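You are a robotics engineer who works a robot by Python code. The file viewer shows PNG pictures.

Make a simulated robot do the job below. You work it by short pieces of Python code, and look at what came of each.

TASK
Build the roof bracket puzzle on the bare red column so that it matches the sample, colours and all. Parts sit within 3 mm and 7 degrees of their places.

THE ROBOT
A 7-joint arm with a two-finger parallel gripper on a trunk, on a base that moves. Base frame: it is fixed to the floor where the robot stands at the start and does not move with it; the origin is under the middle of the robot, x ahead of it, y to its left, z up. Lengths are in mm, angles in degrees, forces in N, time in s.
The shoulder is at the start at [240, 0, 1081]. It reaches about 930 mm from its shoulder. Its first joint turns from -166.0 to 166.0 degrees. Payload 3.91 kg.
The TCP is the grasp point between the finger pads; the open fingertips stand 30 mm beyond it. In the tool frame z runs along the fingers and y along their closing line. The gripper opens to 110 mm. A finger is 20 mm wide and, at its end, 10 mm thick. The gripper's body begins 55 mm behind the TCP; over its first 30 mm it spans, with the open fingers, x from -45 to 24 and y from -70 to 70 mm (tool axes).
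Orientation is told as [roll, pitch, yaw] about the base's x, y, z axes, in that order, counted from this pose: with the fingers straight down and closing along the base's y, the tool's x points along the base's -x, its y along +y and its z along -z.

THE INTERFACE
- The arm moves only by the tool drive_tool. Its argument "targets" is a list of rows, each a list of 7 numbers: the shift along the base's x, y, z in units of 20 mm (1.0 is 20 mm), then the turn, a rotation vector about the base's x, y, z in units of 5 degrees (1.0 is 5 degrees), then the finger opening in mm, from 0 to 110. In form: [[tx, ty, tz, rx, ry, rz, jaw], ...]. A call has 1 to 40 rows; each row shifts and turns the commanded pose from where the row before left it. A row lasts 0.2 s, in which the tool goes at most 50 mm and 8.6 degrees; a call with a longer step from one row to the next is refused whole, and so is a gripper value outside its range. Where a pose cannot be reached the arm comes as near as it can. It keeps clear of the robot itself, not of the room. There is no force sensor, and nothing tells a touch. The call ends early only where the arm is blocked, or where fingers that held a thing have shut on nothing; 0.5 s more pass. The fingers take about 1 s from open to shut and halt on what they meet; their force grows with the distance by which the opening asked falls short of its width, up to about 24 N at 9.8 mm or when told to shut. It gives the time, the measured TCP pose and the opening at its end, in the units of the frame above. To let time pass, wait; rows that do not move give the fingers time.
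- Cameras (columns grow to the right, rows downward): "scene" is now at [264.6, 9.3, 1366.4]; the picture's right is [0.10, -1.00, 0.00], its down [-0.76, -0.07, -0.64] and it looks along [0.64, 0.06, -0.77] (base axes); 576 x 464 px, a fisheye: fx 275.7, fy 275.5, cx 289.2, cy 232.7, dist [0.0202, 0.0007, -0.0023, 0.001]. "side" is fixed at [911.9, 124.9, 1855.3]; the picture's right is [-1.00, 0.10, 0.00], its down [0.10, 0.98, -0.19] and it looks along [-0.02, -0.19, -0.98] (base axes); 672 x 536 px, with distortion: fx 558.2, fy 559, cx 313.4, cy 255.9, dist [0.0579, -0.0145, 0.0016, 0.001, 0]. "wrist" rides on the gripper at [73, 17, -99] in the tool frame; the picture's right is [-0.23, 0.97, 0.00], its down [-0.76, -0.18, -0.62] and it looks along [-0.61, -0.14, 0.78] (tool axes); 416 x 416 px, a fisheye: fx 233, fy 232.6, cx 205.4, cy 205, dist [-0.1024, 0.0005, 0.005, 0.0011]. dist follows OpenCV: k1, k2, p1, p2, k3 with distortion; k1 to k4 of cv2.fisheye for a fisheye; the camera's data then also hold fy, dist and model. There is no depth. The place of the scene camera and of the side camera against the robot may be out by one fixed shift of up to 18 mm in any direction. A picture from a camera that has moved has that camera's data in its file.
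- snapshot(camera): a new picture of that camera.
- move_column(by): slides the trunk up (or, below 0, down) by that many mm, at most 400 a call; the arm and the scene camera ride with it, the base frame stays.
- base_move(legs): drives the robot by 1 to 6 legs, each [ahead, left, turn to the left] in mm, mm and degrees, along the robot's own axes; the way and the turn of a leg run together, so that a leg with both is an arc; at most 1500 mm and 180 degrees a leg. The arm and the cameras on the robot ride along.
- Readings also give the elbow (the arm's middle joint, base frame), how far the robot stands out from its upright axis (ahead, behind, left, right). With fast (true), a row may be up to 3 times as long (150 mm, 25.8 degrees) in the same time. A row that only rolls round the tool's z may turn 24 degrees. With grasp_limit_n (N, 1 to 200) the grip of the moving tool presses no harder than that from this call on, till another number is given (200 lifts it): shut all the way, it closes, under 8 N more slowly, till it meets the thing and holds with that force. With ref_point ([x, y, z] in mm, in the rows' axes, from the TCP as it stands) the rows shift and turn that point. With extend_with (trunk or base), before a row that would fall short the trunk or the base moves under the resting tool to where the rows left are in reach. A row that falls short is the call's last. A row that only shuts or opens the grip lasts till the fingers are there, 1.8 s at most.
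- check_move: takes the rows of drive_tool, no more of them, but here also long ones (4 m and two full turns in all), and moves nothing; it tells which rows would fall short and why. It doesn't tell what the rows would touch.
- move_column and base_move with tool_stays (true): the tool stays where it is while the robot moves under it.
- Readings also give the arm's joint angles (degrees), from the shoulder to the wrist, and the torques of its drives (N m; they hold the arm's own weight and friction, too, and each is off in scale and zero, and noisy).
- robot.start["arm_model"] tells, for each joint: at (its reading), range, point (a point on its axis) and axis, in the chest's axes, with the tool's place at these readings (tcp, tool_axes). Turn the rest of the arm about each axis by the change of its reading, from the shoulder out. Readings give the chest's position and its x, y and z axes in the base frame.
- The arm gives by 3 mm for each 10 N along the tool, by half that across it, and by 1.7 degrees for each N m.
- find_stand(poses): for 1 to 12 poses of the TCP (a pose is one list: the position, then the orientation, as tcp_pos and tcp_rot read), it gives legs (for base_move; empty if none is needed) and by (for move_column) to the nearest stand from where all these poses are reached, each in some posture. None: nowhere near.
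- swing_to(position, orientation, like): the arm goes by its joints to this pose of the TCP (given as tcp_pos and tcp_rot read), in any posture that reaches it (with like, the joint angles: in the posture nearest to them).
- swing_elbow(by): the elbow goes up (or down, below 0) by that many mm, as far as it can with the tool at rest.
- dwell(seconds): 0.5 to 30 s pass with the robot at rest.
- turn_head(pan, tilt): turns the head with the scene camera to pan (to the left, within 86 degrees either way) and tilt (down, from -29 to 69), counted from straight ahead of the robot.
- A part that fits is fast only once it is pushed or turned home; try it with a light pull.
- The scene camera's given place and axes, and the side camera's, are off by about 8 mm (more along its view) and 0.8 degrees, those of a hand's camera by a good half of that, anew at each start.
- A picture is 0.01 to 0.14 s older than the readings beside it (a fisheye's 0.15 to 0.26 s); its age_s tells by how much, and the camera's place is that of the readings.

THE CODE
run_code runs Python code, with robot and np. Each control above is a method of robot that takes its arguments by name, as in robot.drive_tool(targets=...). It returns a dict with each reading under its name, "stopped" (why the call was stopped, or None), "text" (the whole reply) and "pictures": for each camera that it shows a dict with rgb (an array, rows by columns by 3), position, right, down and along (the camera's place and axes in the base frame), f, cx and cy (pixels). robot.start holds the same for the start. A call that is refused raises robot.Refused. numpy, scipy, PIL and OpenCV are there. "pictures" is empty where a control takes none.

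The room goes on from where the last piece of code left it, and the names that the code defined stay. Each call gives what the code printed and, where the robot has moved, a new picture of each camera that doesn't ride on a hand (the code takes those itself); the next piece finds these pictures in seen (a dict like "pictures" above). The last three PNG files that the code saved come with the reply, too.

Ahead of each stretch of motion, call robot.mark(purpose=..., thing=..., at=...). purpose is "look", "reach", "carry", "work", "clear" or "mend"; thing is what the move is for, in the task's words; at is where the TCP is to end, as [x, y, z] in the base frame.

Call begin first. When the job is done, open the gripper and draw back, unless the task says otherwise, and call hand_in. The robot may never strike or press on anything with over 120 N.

Request:
begin()

```text
The code runs in /workdir/runs/start0.
clock: 0.0
tcp_pos: [504.7, -322.8, 1031.0]
tcp_rot: [0.0, 0.0, 0.0]
grip_width: 109.9
joint angles: [-11.0, 109.3, 77.7, 115.4, 67.3, 92.3, 73.0]
joint torques: [0.21, 12.77, -8.29, -3.07, -0.05, -0.11, 0.08]
elbow: [578.5, 29.3, 1207.8]
trunk travel left (down, up): [-596.0, 86.0]
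robot x, y, heading: [1.7, 1.7, -0.3]
stands out: [649.0, 340.0, 340.0, 392.0]
chest position: [140.9, -0.6, 1081.3]
chest axes: [[1.0, 0.0, 0.0], [0.0, 1.0, 0.0], [0.0, 0.0, 1.0]]
head pan, tilt: [5.6, 50.2]
at 0 s; pictures: scene, side
```

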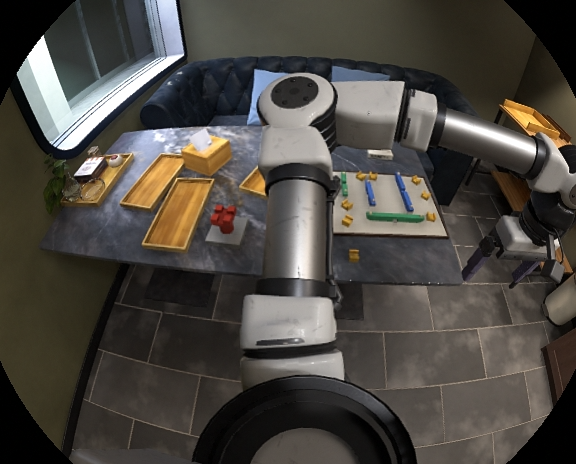

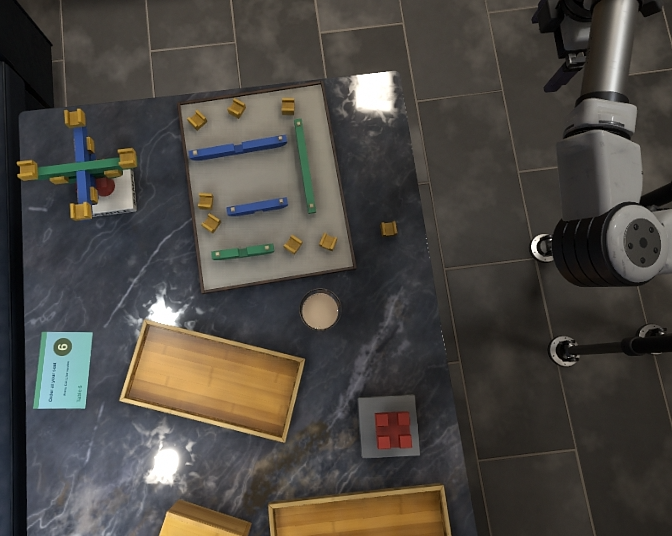

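```python
import cv2, json
from PIL import Image
print({k:(v if k not in('pictures','text') else None) for k,v in robot.start.items()})
P=robot.start['pictures']
for k,p in P.items():
    print(k,{a:b for a,b in p.items() if a!='rgb'})
def crop(p,box,s,name):
    im=Image.fromarray(p['rgb'] if isinstance(p,dict) else p).crop(box)
    im=im.resize((int(im.width*s),int(im.height*s)),Image.BICUBIC); im.save(name)
crop(P['side'],(0,90,160,240),6,'a.png')
crop(P['side'],(170,70,420,310),4.5,'b.png')
crop(P['side'],(340,380,440,480),8,'c.png')
```

```text
{'stopped': None, 'text': None, 'clock': 0.0, 'tcp_pos': [504.7, -322.8, 1031.0], 'tcp_rot': [0.0, 0.0, 0.0], 'grip_width': 109.9, 'joint angles': [-11.0, 109.3, 77.7, 115.4, 67.3, 92.3, 73.0], 'joint torques': [0.21, 12.77, -8.29, -3.07, -0.05, -0.11, 0.08], 'elbow': [578.5, 29.3, 1207.8], 'trunk travel left (down, up)': [-596.0, 86.0], 'robot x, y, heading': [1.7, 1.7, -0.3], 'stands out': [649.0, 340.0, 340.0, 392.0], 'chest position': [140.9, -0.6, 1081.3], 'chest axes': [[1.0, 0.0, 0.0], [0.0, 1.0, 0.0], [0.0, 0.0, 1.0]], 'head pan, tilt': [5.6, 50.2], 'pictures': None, 'arm_model': {'at': [-11.03, 109.31, 77.7, 115.45, 67.33, 92.26, 73.04], 'range': [[-164.0, 164.0], [-66.0, 124.0], [-147.0, 147.0], [2.0, 147.0], [-164.0, 164.0], [-115.0, 115.0], [-172.0, 172.0]], 'point': [[100.0, 0.0, 100.0], [100.0, 0.0, 0.0], [200.0, 19.5, 35.7], [437.6, 30.7, 126.2], [435.3, -88.4, 144.3], [363.9, -322.3, 154.0], [363.9, -322.3, 84.0]], 'axis': [[0.0, 0.0, -1.0], [0.1914, -0.9815, 0.0], [0.9263, 0.1806, 0.3307], [0.358, -0.1473, -0.922], [-0.2916, -0.9557, 0.0395], [0.9565, -0.2918, 0.0], [0.0, -0.0001, -1.0]], 'slides': [False, False, False, False, False, False, False], 'tcp': [363.9, -322.4, -51.0], 'tool_axes': [[-1.0, 0.0001,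 0.0], [0.0001, 1.0, -0.0001], [0.0, -0.0001, -1.0]]}}
scene {'position': array([ 264.6,    9.3, 1366.4]), 'right': array([ 0.0972, -0.9953,  0.    ]), 'down': array([-0.7646, -0.0746, -0.6402]), 'along': array([ 0.6372,  0.0622, -0.7682]), 'f': 275.7, 'cx': 289.2, 'cy': 232.7, 'fy': 275.5, 'dist': array([ 0.0202,  0.0007, -0.0023,  0.001 ]), 'model': 'fisheye', 'age_s': 0.226}
wrist {'position': array([ 430.2, -305.6, 1127.4]), 'right': array([2.262e-01, 9.741e-01, 1.000e-04]), 'down': array([ 0.7622, -0.1771,  0.6226]), 'along': array([ 0.6065, -0.1408, -0.7826]), 'f': 233.0, 'cx': 205.4, 'cy': 205.0, 'fy': 232.6, 'dist': array([-0.1024,  0.0005,  0.005 ,  0.0011]), 'model': 'fisheye', 'age_s': 0.247}
side {'position': array([ 911.9,  124.9, 1855.3]), 'right': array([-0.9951,  0.0987,  0.    ]), 'down': array([ 0.097 ,  0.9771, -0.1895]), 'along': array([-0.0187, -0.1885, -0.9819]), 'f': 558.2, 'cx': 313.4, 'cy': 255.9, 'fy': 559.0, 'dist': array([ 0.0579, -0.0145,  0.0016,  0.001 ,  0.    ]), 'model': 'radial', 'age_s': 0.04}
at 0 s; pictures: a.png, b.png, c.png
```

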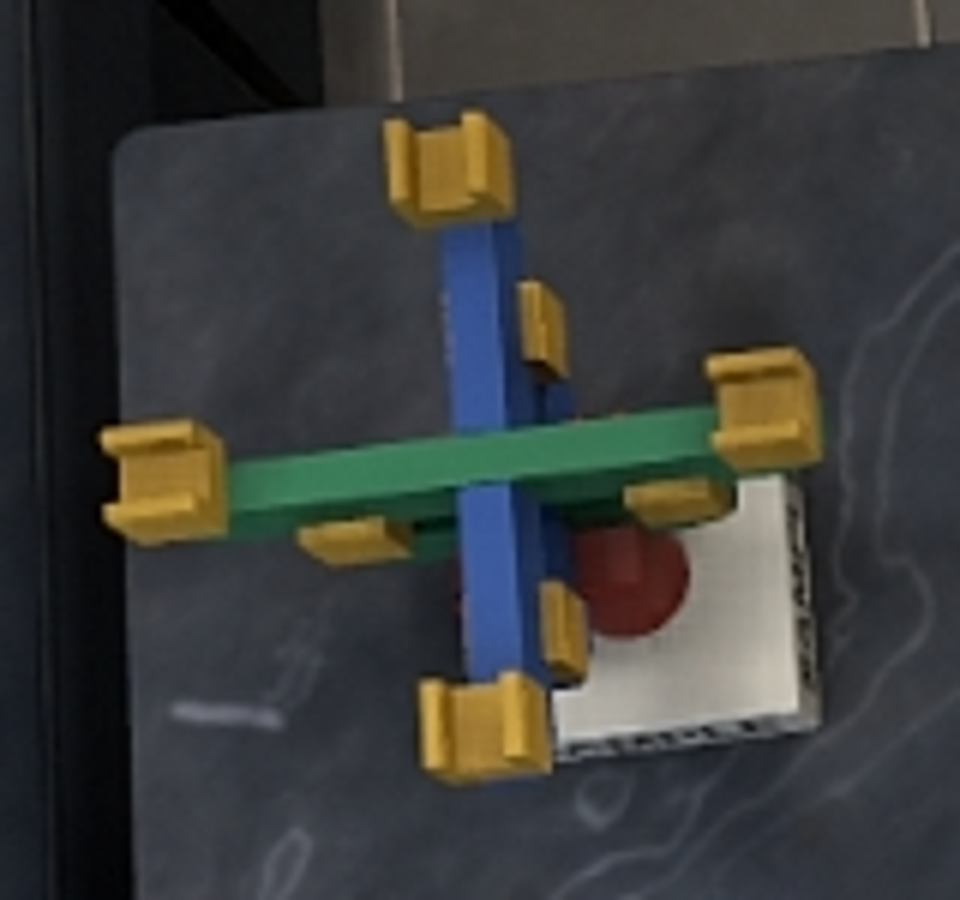

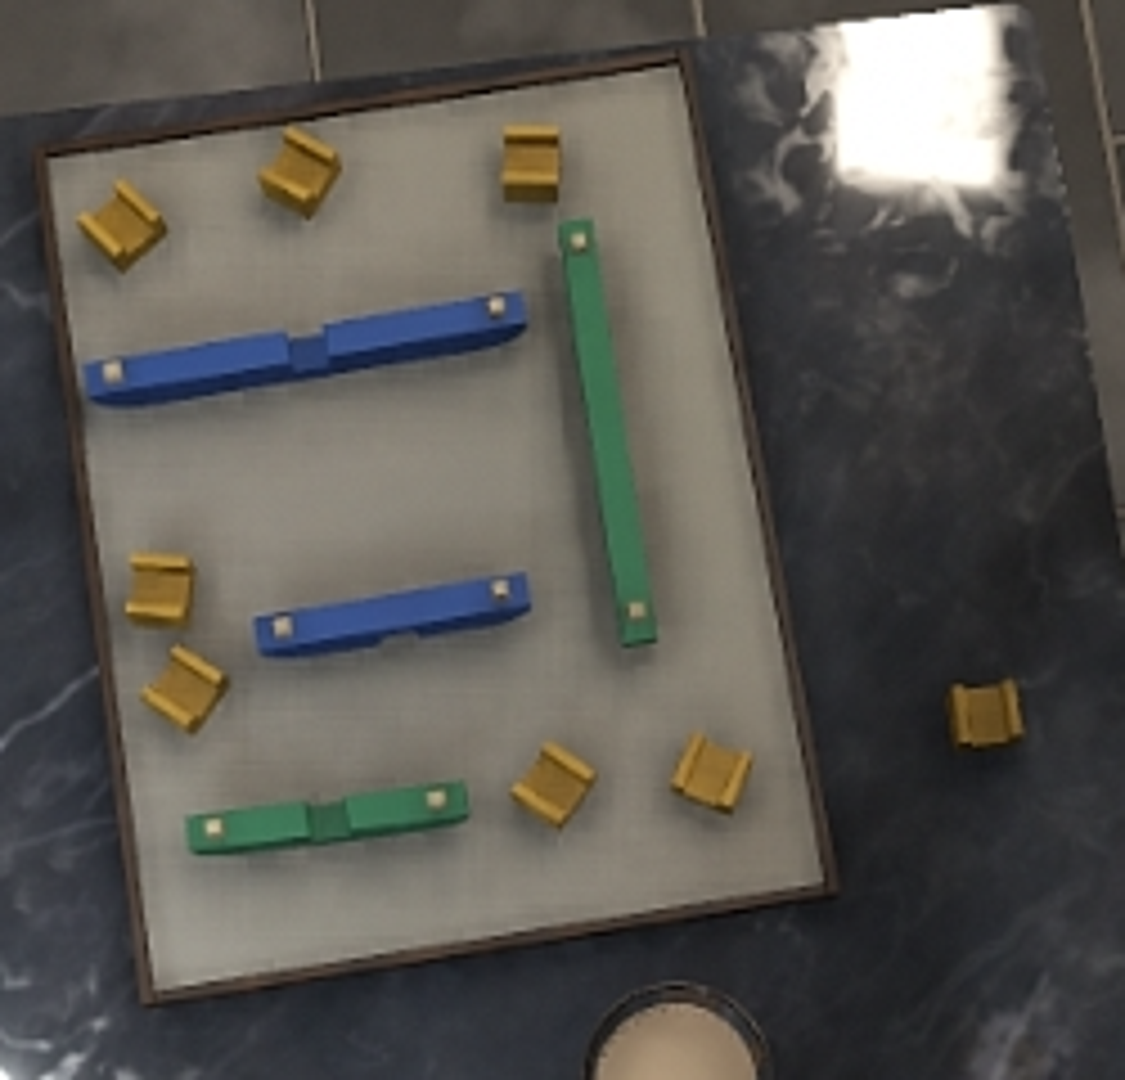

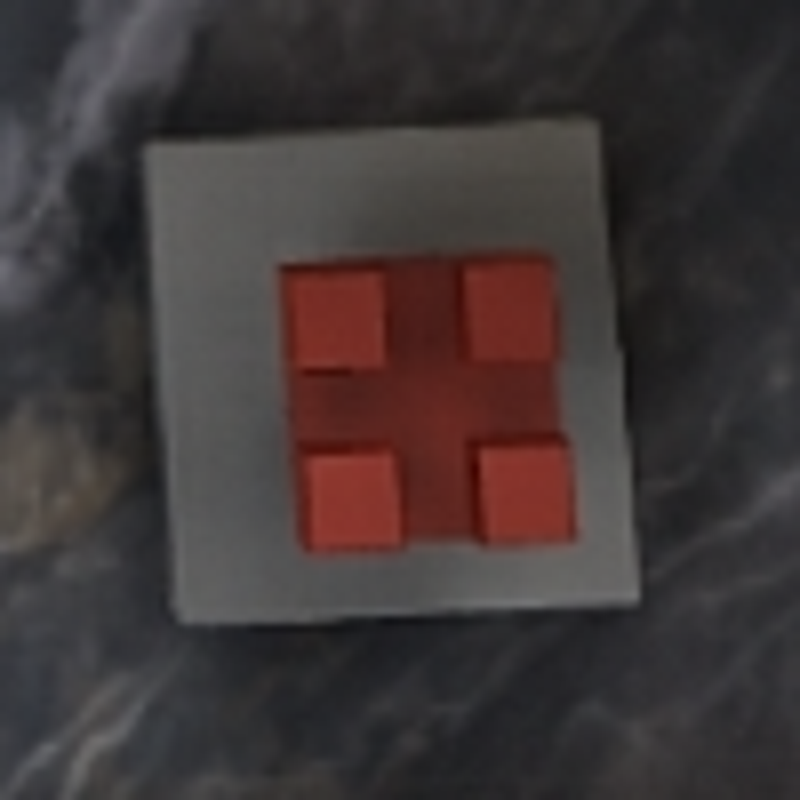

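```python
crop(P['scene'],(180,180,280,270),9,'a.png')
crop(P['scene'],(320,130,470,290),6,'b.png')
crop(P['wrist'],(0,0,416,416),2.4,'c.png')
```

```text
at 0 s; pictures: a.png, b.png, c.png
```

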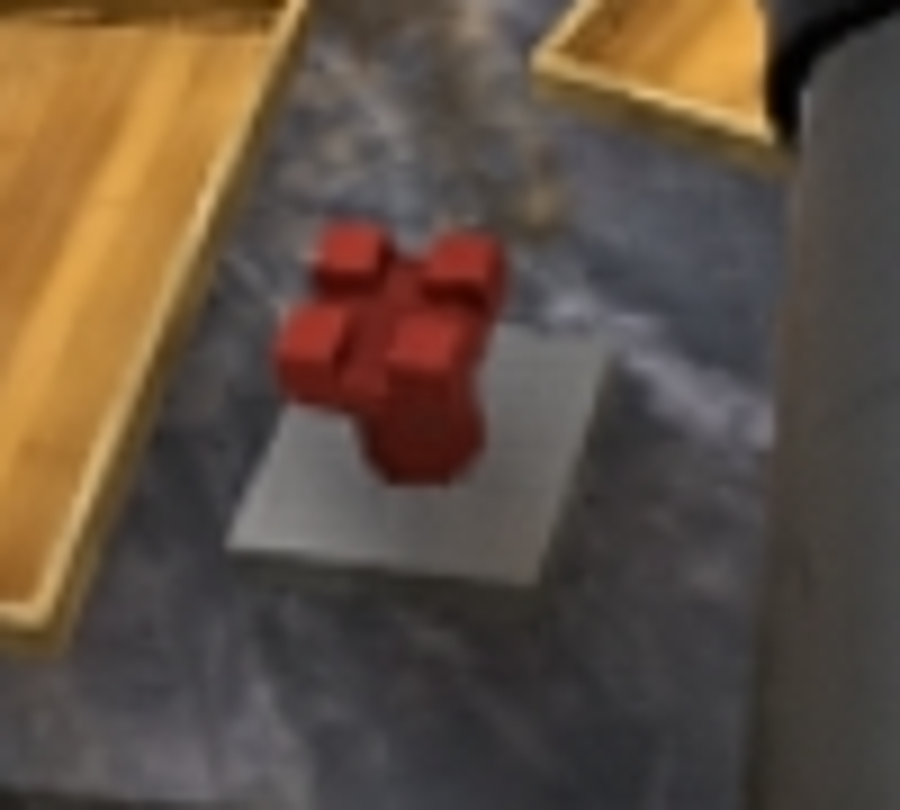

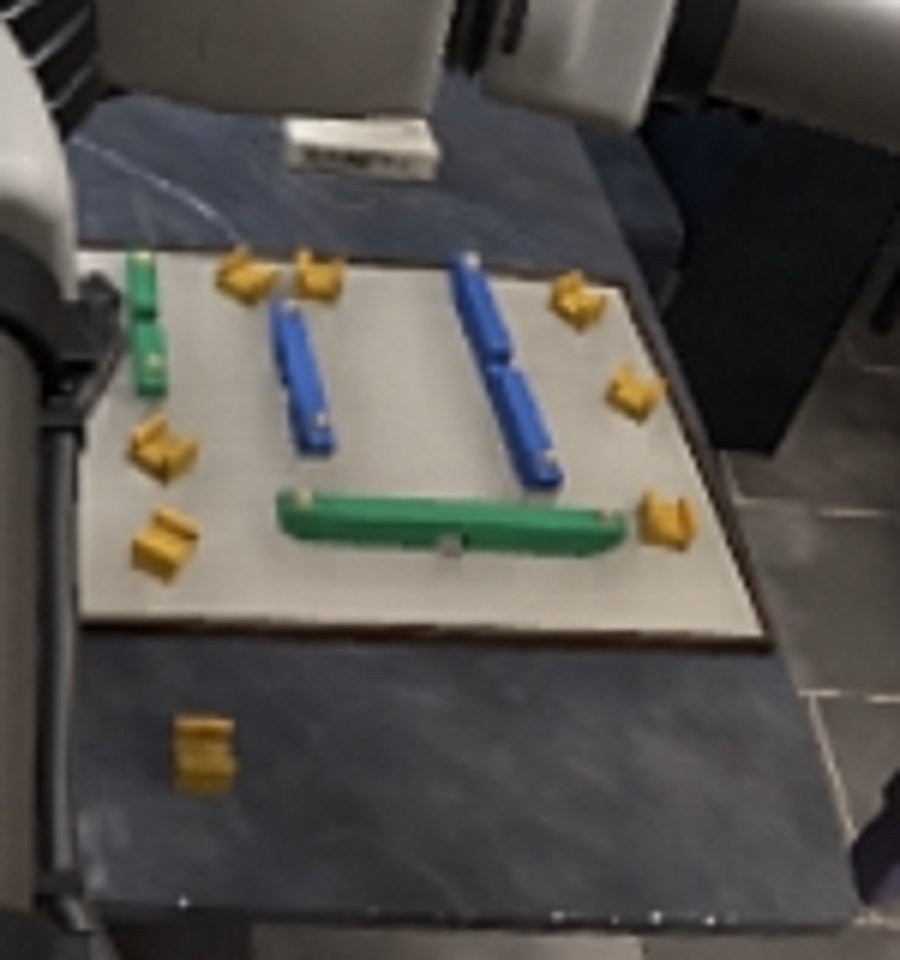

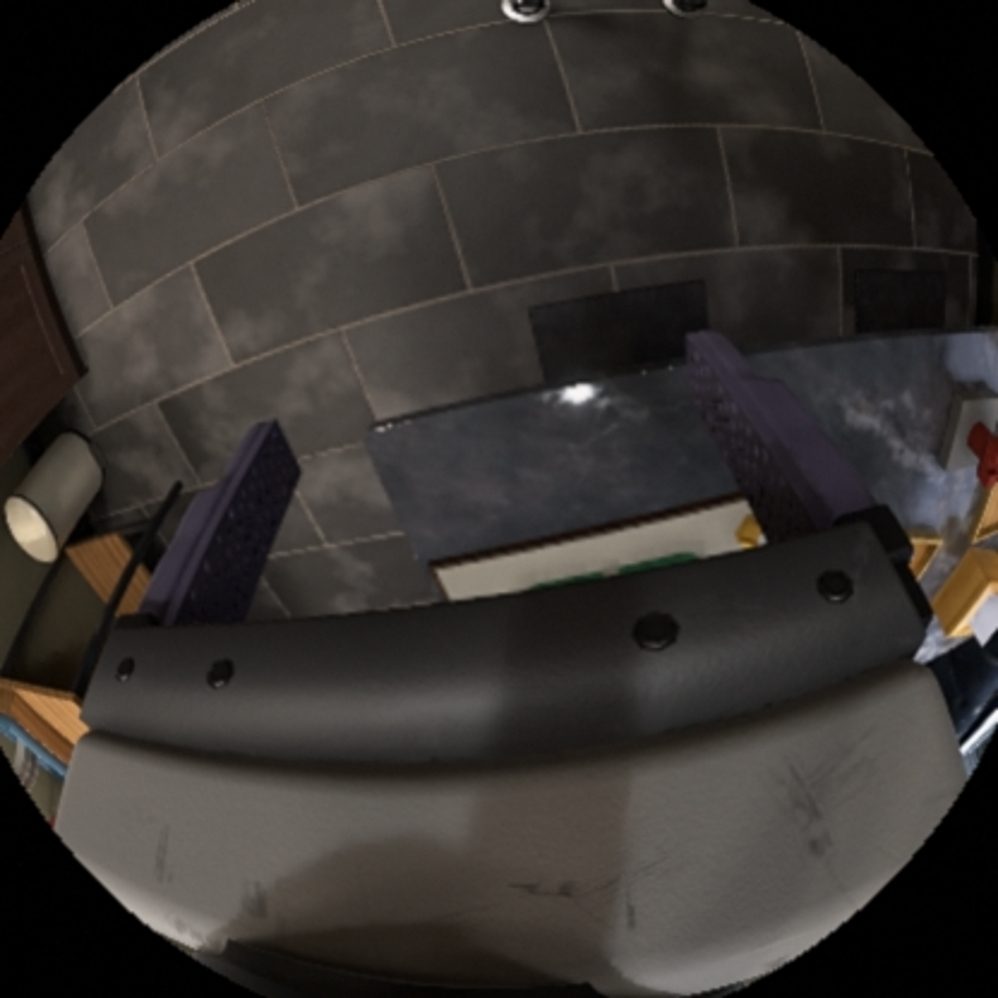

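```python
from scipy.spatial.transform import Rotation as Rot
from scipy.optimize import least_squares
np.set_printoptions(precision=2,suppress=True,linewidth=160)
def Kof(p): return np.array([[p['f'],0,p['cx']],[0,p.get('fy',p['f']),p['cy']],[0,0,1.]])
def Rof(p):
    R=np.array([p['right'],p['down'],p['along']],float); u,s,vt=np.linalg.svd(R); return u@vt
def proj(p,X):
    X=np.atleast_2d(np.array(X,float)); c=(X-p['position'])@Rof(p).T
    d=p['dist']
    if p['model']=='fisheye':
        r=np.hypot(c[:,0],c[:,1])+1e-12; t=np.arctan2(r,c[:,2]); td=t*(1+d[0]*t**2+d[1]*t**4+d[2]*t**6+d[3]*t**8)
        x=c[:,0]/r*td; y=c[:,1]/r*td
    else:
        a=c[:,0]/c[:,2]; b=c[:,1]/c[:,2]; r2=a*a+b*b; k=1+d[0]*r2+d[1]*r2**2+d[4]*r2**3
        x=a*k+2*d[2]*a*b+d[3]*(r2+2*a*a); y=b*k+d[2]*(r2+2*b*b)+2*d[3]*a*b
    return np.c_[x*p['f']+p['cx'],y*p['fy']+p['cy']]
def ray(p,uv):
    uv=np.array(uv,float).reshape(-1,1,2)
    if p['model']=='fisheye':
        x=(uv[:,0,0]-p['cx'])/p['f']; y=(uv[:,0,1]-p['cy'])/p['fy']; td=np.hypot(x,y)+1e-12; t=td.copy(); d=p['dist']
        for i in range(30):
            t-= (t*(1+d[0]*t**2+d[1]*t**4+d[2]*t**6+d[3]*t**8)-td)/(1+3*d[0]*t**2+5*d[1]*t**4+7*d[2]*t**6+9*d[3]*t**8)
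        c=np.c_[x/td*np.sin(t),y/td*np.sin(t),np.cos(t)]
    else:
        n=cv2.undistortPoints(uv,Kof(p),np.array(p['dist'])).reshape(-1,2); c=np.c_[n,np.ones(len(n))]
    w=c@Rof(p); return w/np.linalg.norm(w,axis=1,keepdims=True)
def onz(p,uv,z):
    d=ray(p,uv); o=p['position']; t=(z-o[2])/d[:,2]; return (o+d*t[:,None]).squeeze()
def tri(*obs):
    A=np.zeros((3,3)); b=np.zeros(3)
    for p,uv in obs:
        d=ray(p,uv)[0]; M=np.eye(3)-np.outer(d,d); A+=M; b+=M@p['position']
    X=np.linalg.solve(A,b)
    return X,[ (proj(p,X)[0]-uv).round(1) for p,uv in obs]
def un(box,s,x,y): return np.array([box[0]+(x+.5)/s-.5,box[1]+(y+.5)/s-.5])
S0=P['scene'];D0=P['side']
sc1=lambda x,y:un((180,180),9,x,y); sc2=lambda x,y:un((320,130),6,x,y)
sd2=lambda x,y:un((170,70),4.5,x,y); sd1=lambda x,y:un((340,380),8,x,y); sd0=lambda x,y:un((0,90),6,x,y)
for n,a,b in [('plate nr',sc1(538,585),sd1(597,119)),('plate nl',sc1(226,547),sd1(641,601)),('plate fr',sc1(614,340),sd1(145,143)),
 ('ear nr',sc1(424,340),sd1(513,311)),('ear nl',sc1(311,330),sd1(527,496)),('ear fr',sc1(464,258),sd1(338,321)),('ear fl',sc1(350,246),sd1(353,503)),
 ('tray nr',sc2(772,640),sd2(688,52)),('gl peg r',sc2(607,516),sd2(579,240)),('gl peg l',sc2(304,496),sd2(637,609)),
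 ('bl peg n',sc2(547,458),sd2(497,304)),('bl peg f',sc2(470,260),sd2(113,371)),('bs peg n',sc2(320,418),sd2(501,588)),('gs peg n',sc2(153,360),sd2(436,798)),('gs peg f',sc2(143,258),sd2(214,827)),
 ('block',sc2(205,745),sd2(986,713)),('table corner',sc2(860,922),sd2(1027,5)),('sample base nl',sc2(288,143),sd0(797,712))]:
    print(n,*tri((S0,a),(D0,b)))
```

```text
plate nr [724.52 199.38 741.56] [array([-0.3,  0. ]), array([-0.2, -0.5])]
plate nl [729.49 308.47 740.76] [array([-0.4,  0. ]), array([-0.3, -0.6])]
plate fr [833.2  195.25 740.69] [array([-0.1,  0. ]), array([-0.1, -0.2])]
ear nr [761.09 233.67 814.14] [array([-0.3,  0. ]), array([-0.2, -0.5])]
ear nl [763.28 272.39 812.83] [array([-0.5,  0. ]), array([-0.3, -0.7])]
ear fr [800.08 231.61 811.18] [array([-0.6,  0. ]), array([-0.4, -1. ])]
ear fl [801.69 270.31 812.04] [array([-0.5,  0. ]), array([-0.3, -0.8])]
tray nr [ 833.05 -473.18  725.57] [array([ 0.8, -0.1]), array([-0.1,  1.4])]
gl peg r [ 894.77 -372.8   748.06] [array([ 0.6, -0.1]), array([-0. ,  1.1])]
gl peg l [ 885.   -191.79  751.27] [array([ 0.4, -0. ]), array([0. , 0.7])]
bl peg n [ 935.78 -344.29  749.32] [array([ 0.7, -0.1]), array([-0. ,  1.1])]
bl peg f [1115.3  -329.68  750.32] [array([ 0.3, -0. ]), array([0. , 0.5])]
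bs peg n [ 945.71 -207.13  753.43] [array([ 0.4, -0. ]), array([0. , 0.7])]
gs peg n [ 983.22 -113.32  752.72] [array([ 0.3, -0. ]), array([0.1, 0.5])]
gs peg f [1083.56 -111.72  748.87] [array([ 0., -0.]), array([0. , 0.1])]
block [ 730.03 -132.22  732.96] [array([ 0.4, -0. ]), array([0.1, 0.6])]
table corner [ 662.86 -491.14  706.37] [array([ 0.9, -0. ]), array([-0.2,  1.3])]
sample base nl [1252.98 -226.29  735.11] [array([ 0.2, -0. ]), array([0. , 0.3])]
at 0 s; pictures: none, as the robot has not moved
```

```python
W0=P['wrist']
R0=np.diag([-1.,1,-1])
def Rtool(rot): return Rot.from_euler('xyz',rot,degrees=True).as_matrix()@R0
def overlay(p,segs,box=None,s=3,name='a.png',pts=None,gamma=1.0,cols=None):
    h,w=p['rgb'].shape[:2]
    if box is None: box=(0,0,w,h)
    box=tuple(int(b) for b in box)
    rgb=(255*(p['rgb']/255.)**gamma).astype(np.uint8)
    im=Image.fromarray(rgb).crop(box); im=np.array(im.resize((int(im.width*s),int(im.height*s)),Image.BICUBIC))
    for i,(a,b) in enumerate(segs):
        q=proj(p,np.linspace(a,b,8)); q=((q-box[:2]+.5)*s-.5)
        cv2.polylines(im,[(q*16).astype(np.int32)],False,(255,0,255) if cols is None else cols[i],1,cv2.LINE_AA,4)
    if pts is not None:
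        for q in pts:
            q=(np.array(q)-box[:2]+.5)*s-.5; cv2.circle(im,(int(round(q[0])),int(round(q[1]))),1,(0,255,255),-1)
    if name: Image.fromarray(im).save(name)
    return im
def boxsegs(lo,hi):
    c=[np.array([x,y,z],float) for x in(lo[0],hi[0]) for y in (lo[1],hi[1]) for z in (lo[2],hi[2])]
    return [(c[i],c[j]) for i in range(8) for j in range(i) if bin(i^j).count('1')==1]
T=np.array(robot.start['tcp_pos']);R=Rtool(robot.start['tcp_rot'])
segs=[(T+R@a,T+R@b) for a,b in boxsegs((-10,55,-50),(10,65,30))+boxsegs((-10,-65,-50),(10,-55,30))]
overlay(W0,segs,(40,160,150,270),8,'a.png',gamma=.6); overlay(W0,segs,(270,125,380,235),8,'b.png',gamma=.6)
print(R.T@(W0['position']-T), Rof(W0)@R)
blk_uv=[(122,222),(300,168),(531,160),(160,586),(185,686),(554,782),(712,771),(986,713)]
for uv in blk_uv: print(onz(D0,sd2(*uv),740))
print('floor things',onz(S0,[(550,322),(545,350),(555,412),(360,318),(215,308)],0))
print(robot.find_stand(poses=[[1110,-395,755,0,0,45],[730,-132,755,0,0,90],[781,342,920,0,0,90],[871,252,920,0,0,0],[1076,-112,755,0,0,0]]))
```

```text
[ 74.5  17.2 -96.4] [[-0.23  0.97 -0.  ]
 [-0.76 -0.18 -0.62]
 [-0.61 -0.14  0.78]]
[1108.33 -408.57  740.  ]
[1022.75 -427.75  740.  ]
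[ 913.25 -421.18  740.  ]
[1102.08 -228.98  740.  ]
[1093.75 -180.58  740.  ]
[ 930.15 -119.31  740.  ]
[ 858.21 -117.3   740.  ]
[ 731.14 -131.85  740.  ]
floor things [[  776.41 -1741.48     0.  ]
 [  584.12 -1603.47     0.  ]
 [  168.42 -1589.09     0.  ]
 [  843.55  -314.42     0.  ]
 [  825.41   471.21     0.  ]]
{'stopped': None, 'text': 'legs: [[450.0, 75.0, 0.0]]\nby: -300.0', 'legs': [[450.0, 75.0, 0.0]], 'by': -300.0, 'pictures': {}}
at 0 s; pictures: scene, side, a.png, b.png
```

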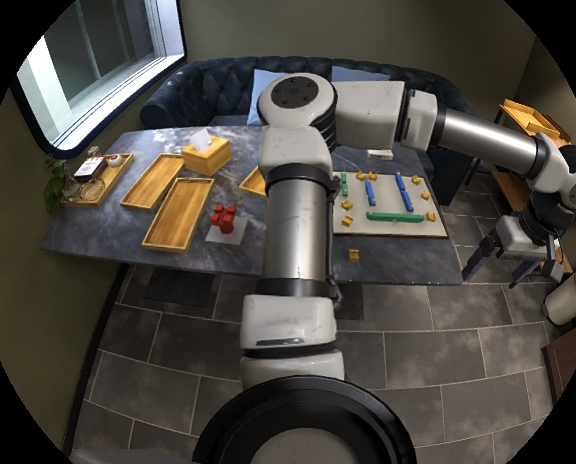

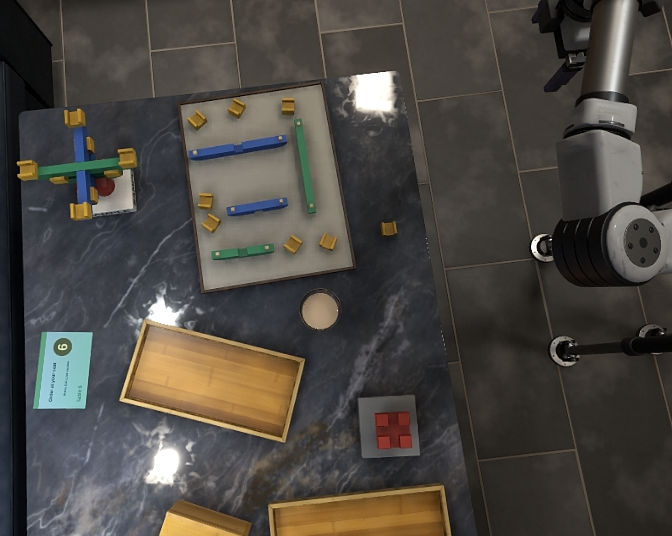

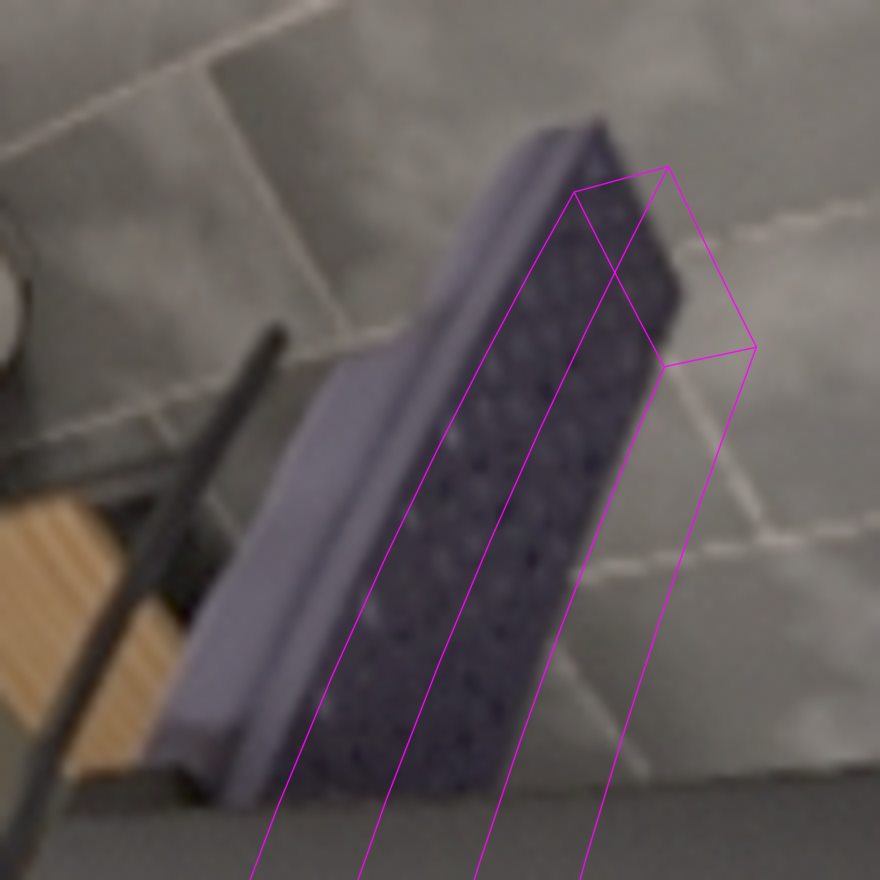

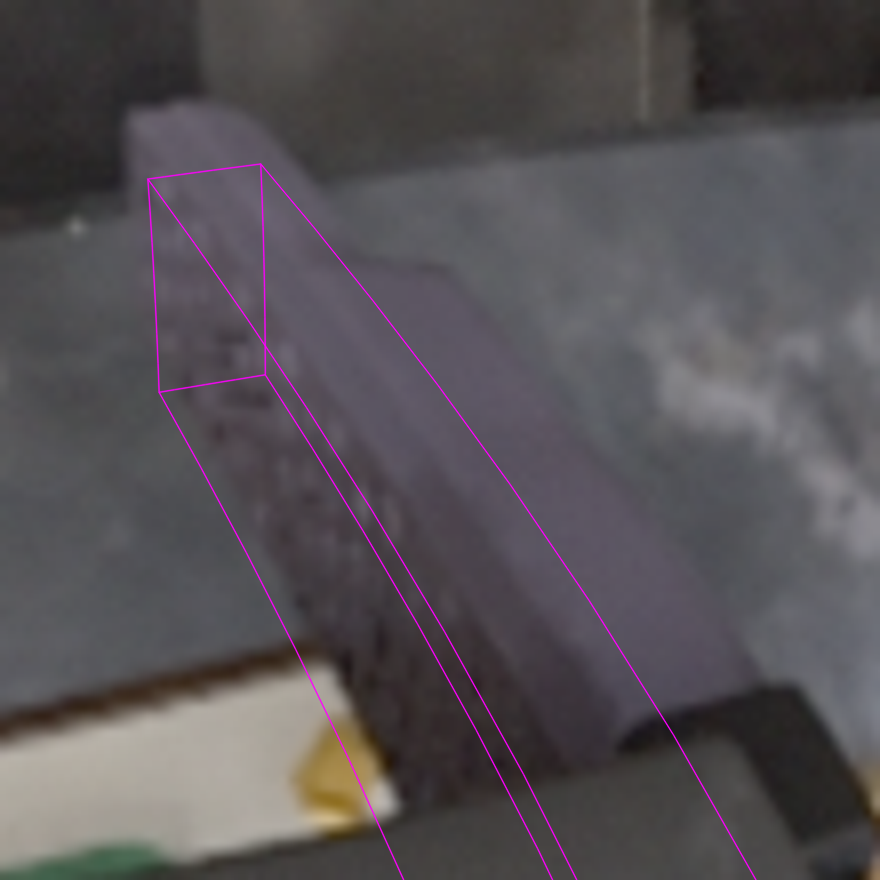

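```python
AM=robot.start['arm_model']
q0=np.array(AM['at']);JP=np.array(AM['point']);JA=np.array(AM['axis']);JR=np.array(AM['range'])
def fk(q):
    R=np.eye(3);t=np.zeros(3);pts=[]
    for i in range(7):
        pts.append(R@JP[i]+t)
        Ri=Rot.from_rotvec(JA[i]/np.linalg.norm(JA[i])*np.radians(q[i]-q0[i])).as_matrix()
        t=t+R@(JP[i]-Ri@JP[i]);R=R@Ri
    return R@np.array(AM['tcp'])+t,R@np.array(AM['tool_axes']).T,pts
def ik(pos,yaw,chest,qs):
    Rt=Rtool([0,0,yaw])
    def f(q):
        p,R,_=fk(q); return np.r_[p+chest-pos,Rot.from_matrix(R@Rt.T).as_rotvec()*300,(q-qs)*0.01]
    r=least_squares(f,np.clip(qs,JR[:,0]+.1,JR[:,1]-.1),bounds=(JR[:,0],JR[:,1]))
    return r.x,np.linalg.norm(r.fun[:6])
for st in [(260,-200,0),(280,-200,0),(260,-200,60)]:
    chest=np.array([140+st[0],st[1],1081+st[2]]);q=q0.copy();print(st)
    for pos,yaw in [((1076,-112,755),0),((824,252,840),0),((1040,-205,755),0),((781,295,840),90),((730,-132,755),90),((730,-132,900),90),((1108,-408,755),45),((781,342,920),90),((871,252,920),0),((691,252,920),0)]:
        q,e=ik(np.array(pos),yaw,chest,q);print(pos,yaw,q.round(),round(e,1),(fk(q)[2][3]+chest).round())
print('cup',onz(D0,[(321,309)],800),onz(D0,[(321,309)],850))
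print('table edge',onz(D0,[(398,71),(480,535)],718))
```

```text
(260, -200, 0)
(1076, -112, 755) 0 [-48.  89. 107.  80.  88.  73. 147.] 0.0 [ 766.   44. 1063.]
(824, 252, 840) 0 [-99.  99. 103. 100.  90.  75. 172.] 59.2 [ 477.  158. 1127.]
(1040, -205, 755) 0 [-45.  86. 104.  91.  94.  76. 132.] 0.0 [ 779.   29. 1049.]
(781, 295, 840) 90 [-103.   96.  101.   87.   84.   79.  107.] 0.0 [ 453.  158. 1109.]
(730, -132, 755) 90 [-96.  74. 114. 147. 118.  92.  36.] 3.0 [497. 143. 966.]
(730, -132, 900) 90 [-87.  70.  78. 147.  88. 114.  31.] 25.8 [554. 138. 963.]
(1108, -408, 755) 45 [-13.  75.  86.  62. 105.  86.  86.] 0.0 [ 848. -158.  991.]
(781, 342, 920) 90 [-99.  83.  75.  76. 100. 103. 115.] 0.0 [ 478.  160. 1049.]
(871, 252, 920) 0 [-94.  95.  89.  94.  90.  91. 172.] 63.1 [ 509.  160. 1111.]
(691, 252, 920) 0 [-119.   96.   88.  115.   90.   91.  172.] 83.1 [ 360.  131. 1118.]
(280, -200, 0)
(1076, -112, 755) 0 [-50.  90. 108.  86.  89.  72. 145.] 0.0 [ 775.   56. 1069.]
(824, 252, 840) 0 [-102.  100.  104.  103.   90.   74.  172.] 60.2 [ 481.  156. 1133.]
(1040, -205, 755) 0 [-47.  87. 105.  96.  95.  76. 130.] 0.0 [ 790.   39. 1052.]
(781, 295, 840) 90 [-106.   96.  101.   90.   84.   79.  108.] 0.0 [ 454.  154. 1112.]
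(730, -132, 755) 90 [-101.   67.  114.  147.  120.   98.   41.] 17.5 [491. 126. 928.]
(730, -132, 900) 90 [-88.  70.  77. 147.  86. 115.  32.] 41.6 [566. 139. 963.]
(1108, -408, 755) 45 [-15.  75.  87.  68. 106.  87.  82.] 0.0 [ 864. -142.  987.]
(781, 342, 920) 90 [-102.   83.   74.   78.  100.  104.  116.] 0.0 [ 480.  158. 1046.]
(871, 252, 920) 0 [-97.  95.  88.  96.  90.  91. 172.] 63.1 [ 511.  160. 1110.]
(691, 252, 920) 0 [-121.   96.   88.  117.   90.   91.  172.] 87.9 [ 365.  124. 1122.]
(260, -200, 60)
(1076, -112, 755) 0 [-46.  85. 111.  76.  90.  68. 148.] 0.0 [ 773.   33. 1094.]
(824, 252, 840) 0 [-96. 100. 115.  98.  90.  64. 172.] 54.9 [ 497.  158. 1190.]
(1040, -205, 755) 0 [-42.  85. 112.  87.  94.  68. 133.] 0.0 [ 788.   14. 1099.]
(781, 295, 840) 90 [-100.   97.  113.   85.   80.   68.  108.] 0.0 [ 472.  159. 1174.]
(730, -132, 755) 90 [-96.  72. 124. 142. 127.  85.  36.] 0.0 [ 496.  139. 1014.]
(730, -132, 900) 90 [-92.  62.  91. 147. 104. 114.  37.] 24.6 [523. 119. 972.]
(1108, -408, 755) 45 [-11.  70.  86.  57. 109.  82.  88.] 0.0 [ 840. -173. 1021.]
(781, 342, 920) 90 [-100.   79.   78.   76.  104.   99.  116.] 0.0 [ 474.  156. 1079.]
(871, 252, 920) 0 [-94.  96.  99.  94.  90.  80. 172.] 60.0 [ 512.  160. 1175.]
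(691, 252, 920) 0 [-116.  107.  106.  117.   90.   69.  172.] 76.6 [ 376.  126. 1238.]
cup [887.59  25.19 800.  ] [888.75  29.91 850.  ]
table edge [[ 664.2  -487.24  718.  ]
 [ 634.3   461.87  718.  ]]
at 0 s; pictures: none, as the robot has not moved
```

```python
robot.mark(purpose="reach",thing="roof bracket puzzle parts",at=[720,-543,1031])
r=robot.base_move(legs=[[215,-220,0]])
print(r['text'])
w=robot.snapshot(camera='wrist');print(w['text'])
W1=w['pictures']['wrist'];print({a:b for a,b in W1.items() if a!='rgb'})
rb=r;wb=w
crop(W1,(0,0,416,416),2.4,'c.png')
```

```text
clock: 2.6
tcp_pos: [721.8, -543.4, 1030.4]
tcp_rot: [0.0, 0.0, 0.0]
grip_width: 109.9
joint angles: [-11.0, 109.3, 77.7, 115.4, 67.3, 92.3, 73.0]
joint torques: [-0.06, 12.87, -8.31, -2.65, -0.1, -0.14, 0.07]
elbow: [795.8, -190.3, 1208.5]
trunk travel left (down, up): [-596.0, 86.0]
robot x, y, heading: [220.4, -220.1, 0.1]
stands out: [649.0, 340.0, 340.0, 392.0]
chest position: [357.2, -221.2, 1081.5]
chest axes: [[1.0, -0.0001, -0.0002], [0.0001, 1.0, 0.0002], [0.0002, -0.0002, 1.0]]
head pan, tilt: [5.6, 50.2]
taken
{'position': array([ 647.8, -527.3, 1128.6]), 'right': array([ 0.23,  0.97, -0.  ]), 'down': array([ 0.76, -0.18,  0.62]), 'along': array([ 0.61, -0.14, -0.78]), 'f': 233.0, 'cx': 205.4, 'cy': 205.0, 'fy': 232.6, 'dist': array([-0.1 ,  0.  ,  0.01,  0.  ]), 'model': 'fisheye', 'age_s': 0.242}
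at 3 s; pictures: scene, side, c.png
```

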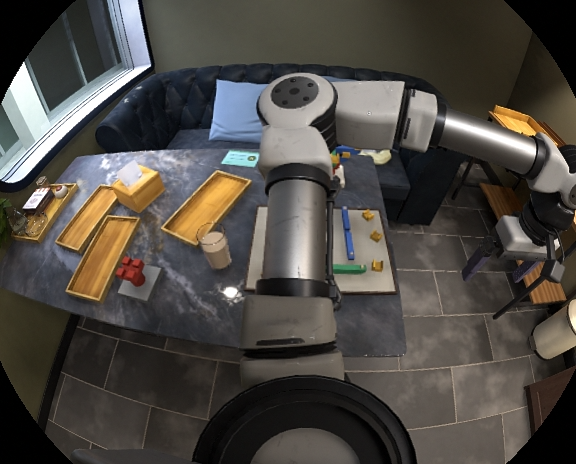

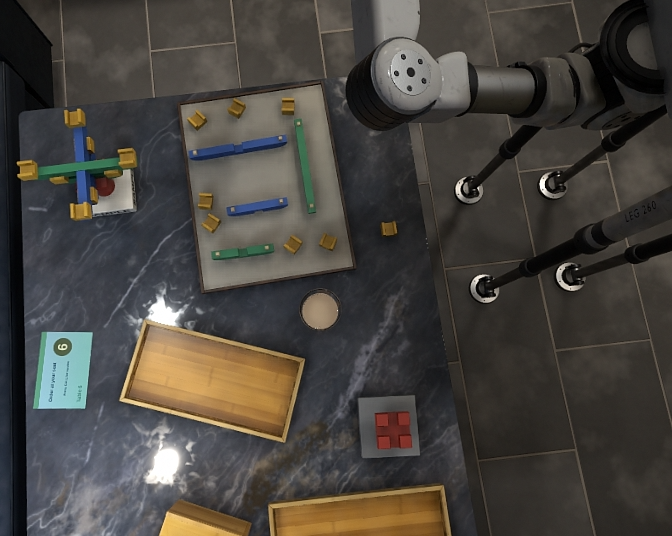

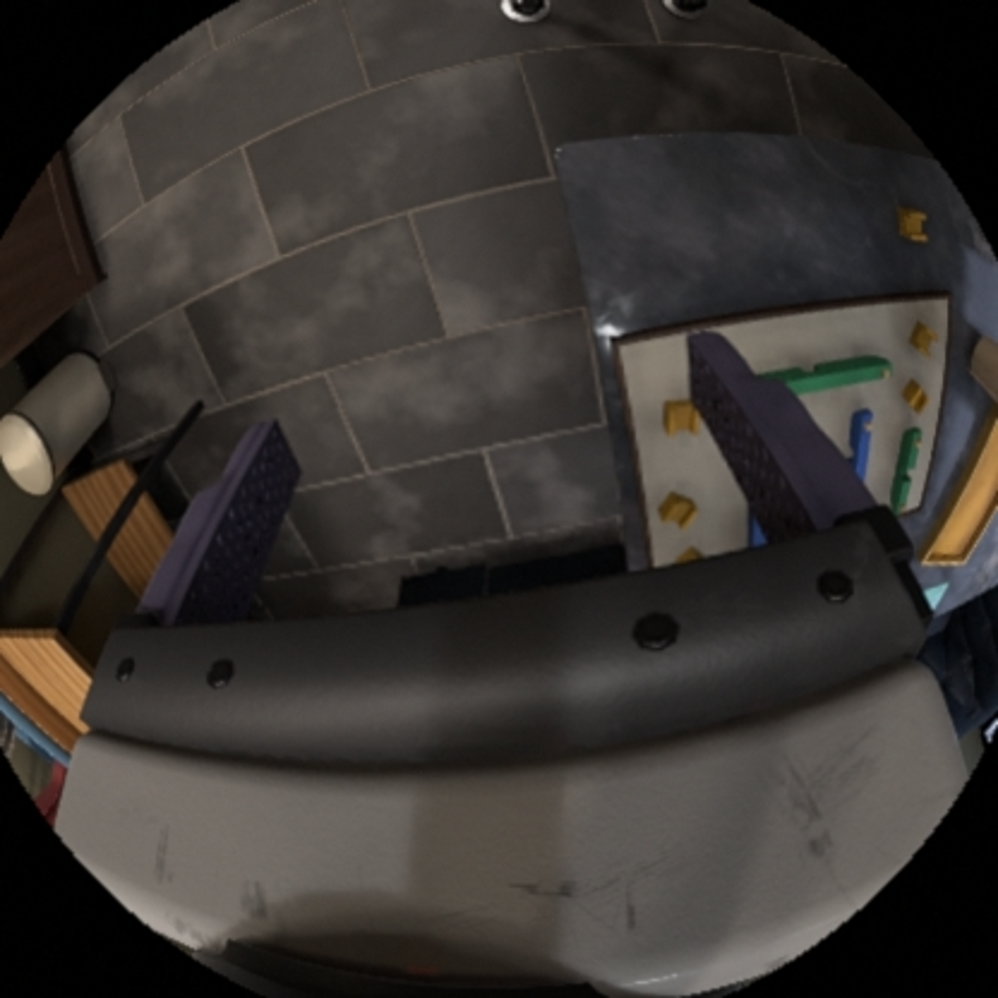

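```python
S1=seen['scene'];D1=seen['side']
crop(S1,(180,210,260,290),10,'a.png');crop(D1,(290,280,350,340),12,'b.png');crop(S1,(310,135,400,210),10,'c.png')
print(list(wb.keys()))
```

```text
['stopped', 'text', 'taken', 'pictures']
at 3 s; pictures: a.png, b.png, c.png
```

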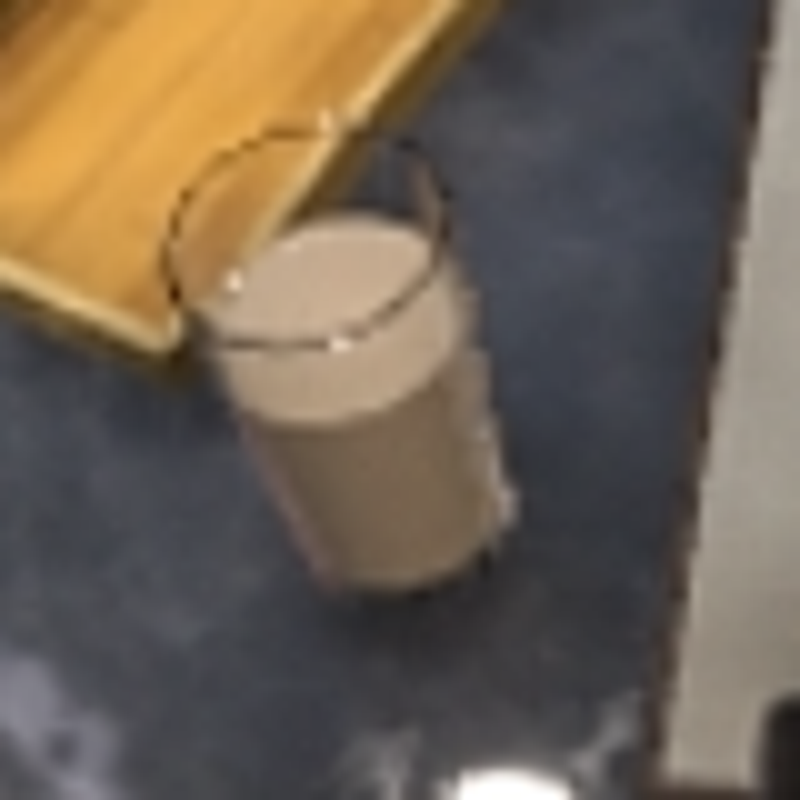

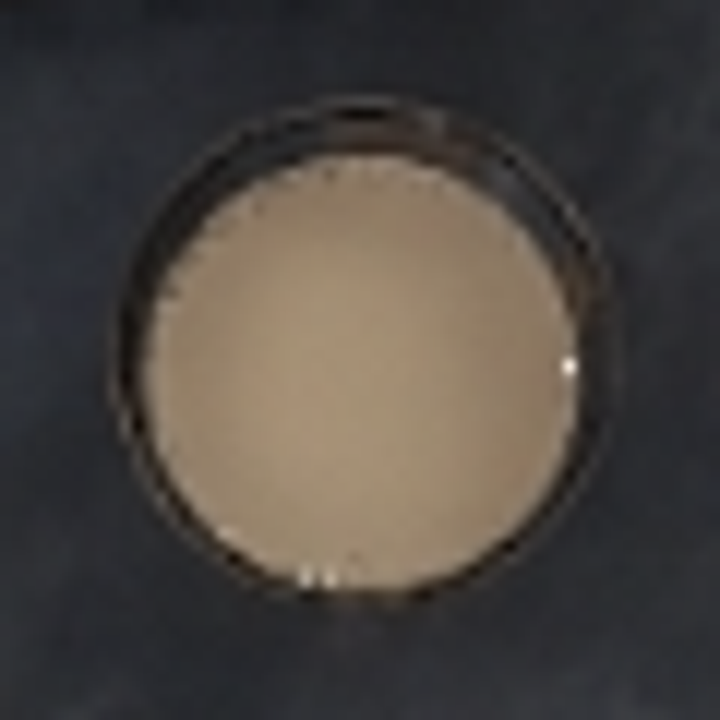

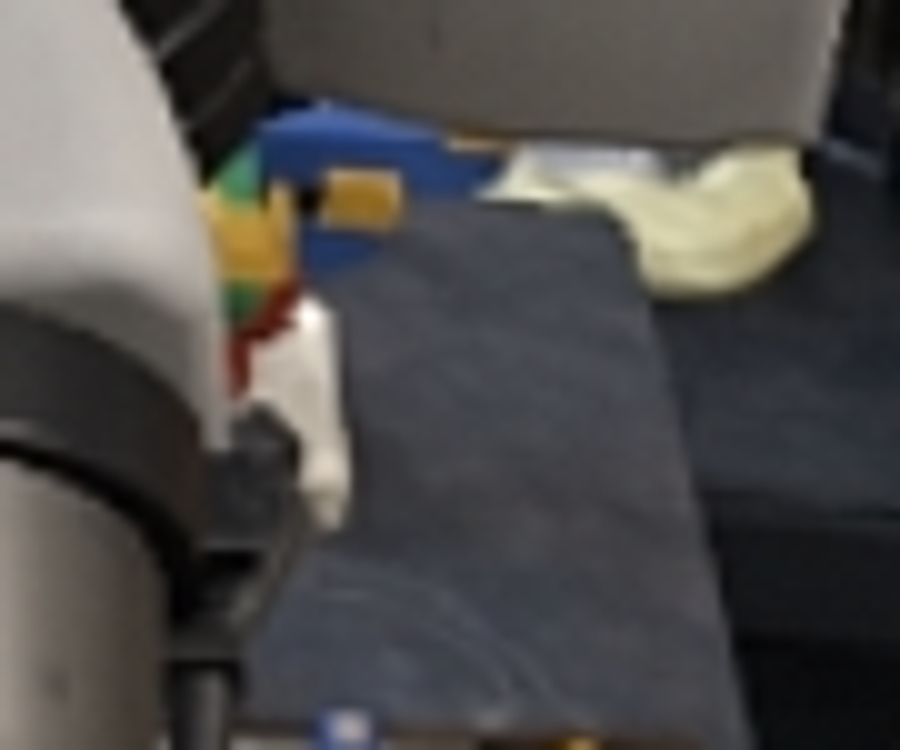

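```python
print('glass rim',tri((S1,un((180,210),10,308,238)),(D1,un((290,280),12,368,350))))
print('chest guess',np.array(rb['tcp_pos'])-fk(rb['joint angles'])[0],np.array(rb['elbow'])-JP[3],S1['position']-S0['position'],W1['position']-W0['position'])
CH=np.array([357.8,-221.1,1081.3])
cmd={'p':CH+fk(q0)[0],'yaw':0.,'jaw':110.}
LOG=[];VIEWS=[]
last={'r':rb}
def bez(pts,n=400):
    pts=np.array(pts,float);t=np.linspace(0,1,n)[:,None,None];P_=np.repeat(pts[None],n,0)
    while P_.shape[1]>1: P_=P_[:,:-1]*(1-t)+P_[:,1:]*t
    return P_[:,0]
def rounded(pts,rad):
    pts=[np.array(p,float) for p in pts];out=[pts[0][None]];cur=pts[0]
    for i in range(1,len(pts)-1):
        a,b,c=pts[i-1:i+2];la=np.linalg.norm((b-a)[:3]);lc=np.linalg.norm((c-b)[:3])
        fa=min(rad/la,.7 if i==1 else .5);fc=min(rad/lc,.7 if i==len(pts)-2 else .5)
        s=b+(a-b)*fa;e=b+(c-b)*fc
        out+= [np.linspace(cur,s,100),bez([s,b,e],100)];cur=e
    out.append(np.linspace(cur,pts[-1],100));return np.vstack(out)
def plan(wps,jaw=None,v=44,w=8.3,acc=.3,rad=80,jawwin=(0,1)):
    # wps: [x,y,z,yaw]
    path=rounded([np.r_[cmd['p'],cmd['yaw']]]+[np.array(x,float) for x in wps],rad)
    d=np.diff(path,axis=0);c=np.maximum(np.linalg.norm(d[:,:3],axis=1)/v,np.abs(d[:,3])/w)+1e-9
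    s=np.r_[0,np.cumsum(c)];L=s[-1];n=1
    while True:
        k=np.arange(n);prof=np.minimum(1,np.minimum(k+.7,n-k-.3)*acc)
        if prof.sum()>=L:break
        n+=1
    si=np.r_[0,np.cumsum(prof)]/prof.sum()*L
    Q=np.c_[[np.interp(si,s,path[:,j]) for j in range(4)]].T;D=np.diff(Q,axis=0)
    j1=cmd['jaw'] if jaw is None else jaw
    rows=[[*(x[:3]/20),0,0,x[3]/5,(j1 if si[i+1]/L>=jawwin[0] else cmd['jaw'])] for i,x in enumerate(D)]
    return [[float(a) for a in r] for r in rows],Q,j1
def go(wps,jaw=None,check=False,limit=None,**kw):
    rows,Q,j1=plan(wps,jaw,**kw)
    if check: print(len(rows),robot.check_move(targets=rows)['text']);return
    assert len(rows)<=40
    ex={} if limit is None else {'grasp_limit_n':limit}
    r=robot.drive_tool(targets=rows,**ex)
    cmd.update(p=Q[-1,:3].copy(),yaw=Q[-1,3],jaw=j1);last['r']=r;LOG.append((dict(cmd),{k:v for k,v in r.items() if k!='pictures'}))
    rep(r,len(rows))
    if r['stopped']: raise RuntimeError(r['text'])
    return r
def rep(r,n=0):
    p,R,_=fk(r['joint angles'])
    print(f"t={r['clock']} rows={n} cmd",cmd['p'],round(cmd['yaw'],1),'read',r['tcp_pos'],r['tcp_rot'],'fk',p+CH,'grip',r['grip_width'],'\n   q',r['joint angles'],'tq',r['joint torques'],'chest',r['chest position'],'elbow',r['elbow'],r['stopped'])
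def jaw(j,limit=None):
    ex={} if limit is None else {'grasp_limit_n':limit}
    r=robot.drive_tool(targets=[[0,0,0,0,0,0,float(j)]],**ex);cmd['jaw']=j;last['r']=r;LOG.append((dict(cmd),{k:v for k,v in r.items() if k!='pictures'}));rep(r,1);return r
def snap(tag=''):
    p=robot.snapshot(camera='wrist')['pictures']['wrist'];r=last['r']
    V={'pic':p,'cmd':dict(cmd),'r':{k:v for k,v in r.items() if k!='pictures'},'tag':tag,'i':len(VIEWS)};VIEWS.append(V);print('view',V['i'],tag);return V
VIEWS.append({'pic':W1,'cmd':dict(cmd),'r':{k:v for k,v in rb.items() if k!='pictures'},'tag':'after base','i':0})
go([[990,-112,860,180]],jaw=50,check=True)
```

```text
glass rim (array([890.81,  27.87, 847.25]), [array([-0.5,  0.2]), array([-0.5, -0.6])])
chest guess [ 357.88 -220.91 1081.31] [ 358.2 -221.  1082.3] [ 218.  -221.4    0. ] [ 217.6 -221.7    1.2]
25 every row is in reach
at 3 s; pictures: scene, side
```

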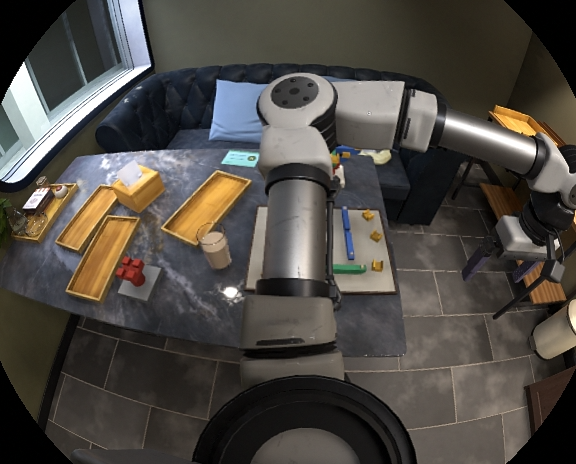

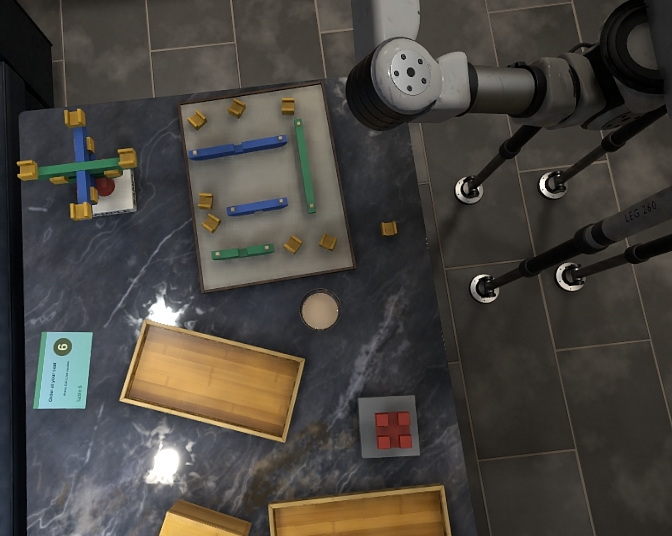

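```python
CH=np.array([358.0,-221.4,1081.2]);cmd['p']=CH+fk(q0)[0];VIEWS[0]['cmd']=dict(cmd)
robot.mark(purpose="reach",thing="short green arm",at=[990,-112,758])
r=go([[915,-290,905,100]],jaw=110)
SS=r['pictures'].get('scene');print(r['pictures'].keys())
V1=snap('way')
r=go([[990,-114,825,180]],jaw=44)
V2=snap('hover gs')
crop(V1['pic'],(0,0,416,416),2.4,'a.png');crop(V2['pic'],(0,0,416,416),2.4,'b.png')
```

```text
t=6.0 rows=15 cmd [ 915. -290.  905.] 100.0 read [914.8, -291.2, 904.8] [-0.2, 0.4, 100.0] fk [ 915.43 -290.49  904.66] grip 109.9 
   q [-47.0, 105.1, 96.1, 111.7, 78.1, 78.7, 17.3] tq [0.28, 14.37, -9.18, -1.57, 0.03, -0.14, 0.1] chest [357.3, -221.3, 1081.5] elbow [721.5, 8.3, 1172.2] None
dict_keys([])
view 1 way
t=8.9 rows=13 cmd [ 990. -114.  825.] 180.0 read [991.1, -114.1, 823.6] [0.2, -0.2, 180.1] fk [ 990.59 -114.06  824.5 ] grip 43.8 
   q [-55.2, 100.8, 108.3, 93.0, 79.3, 71.6, -34.3] tq [0.55, 17.05, -8.96, -1.68, -0.14, -0.01, 0.11] chest [357.3, -221.3, 1081.5] elbow [688.4, 48.7, 1137.8] None
view 2 hover gs
at 9 s; pictures: scene, side, a.png, b.png
```

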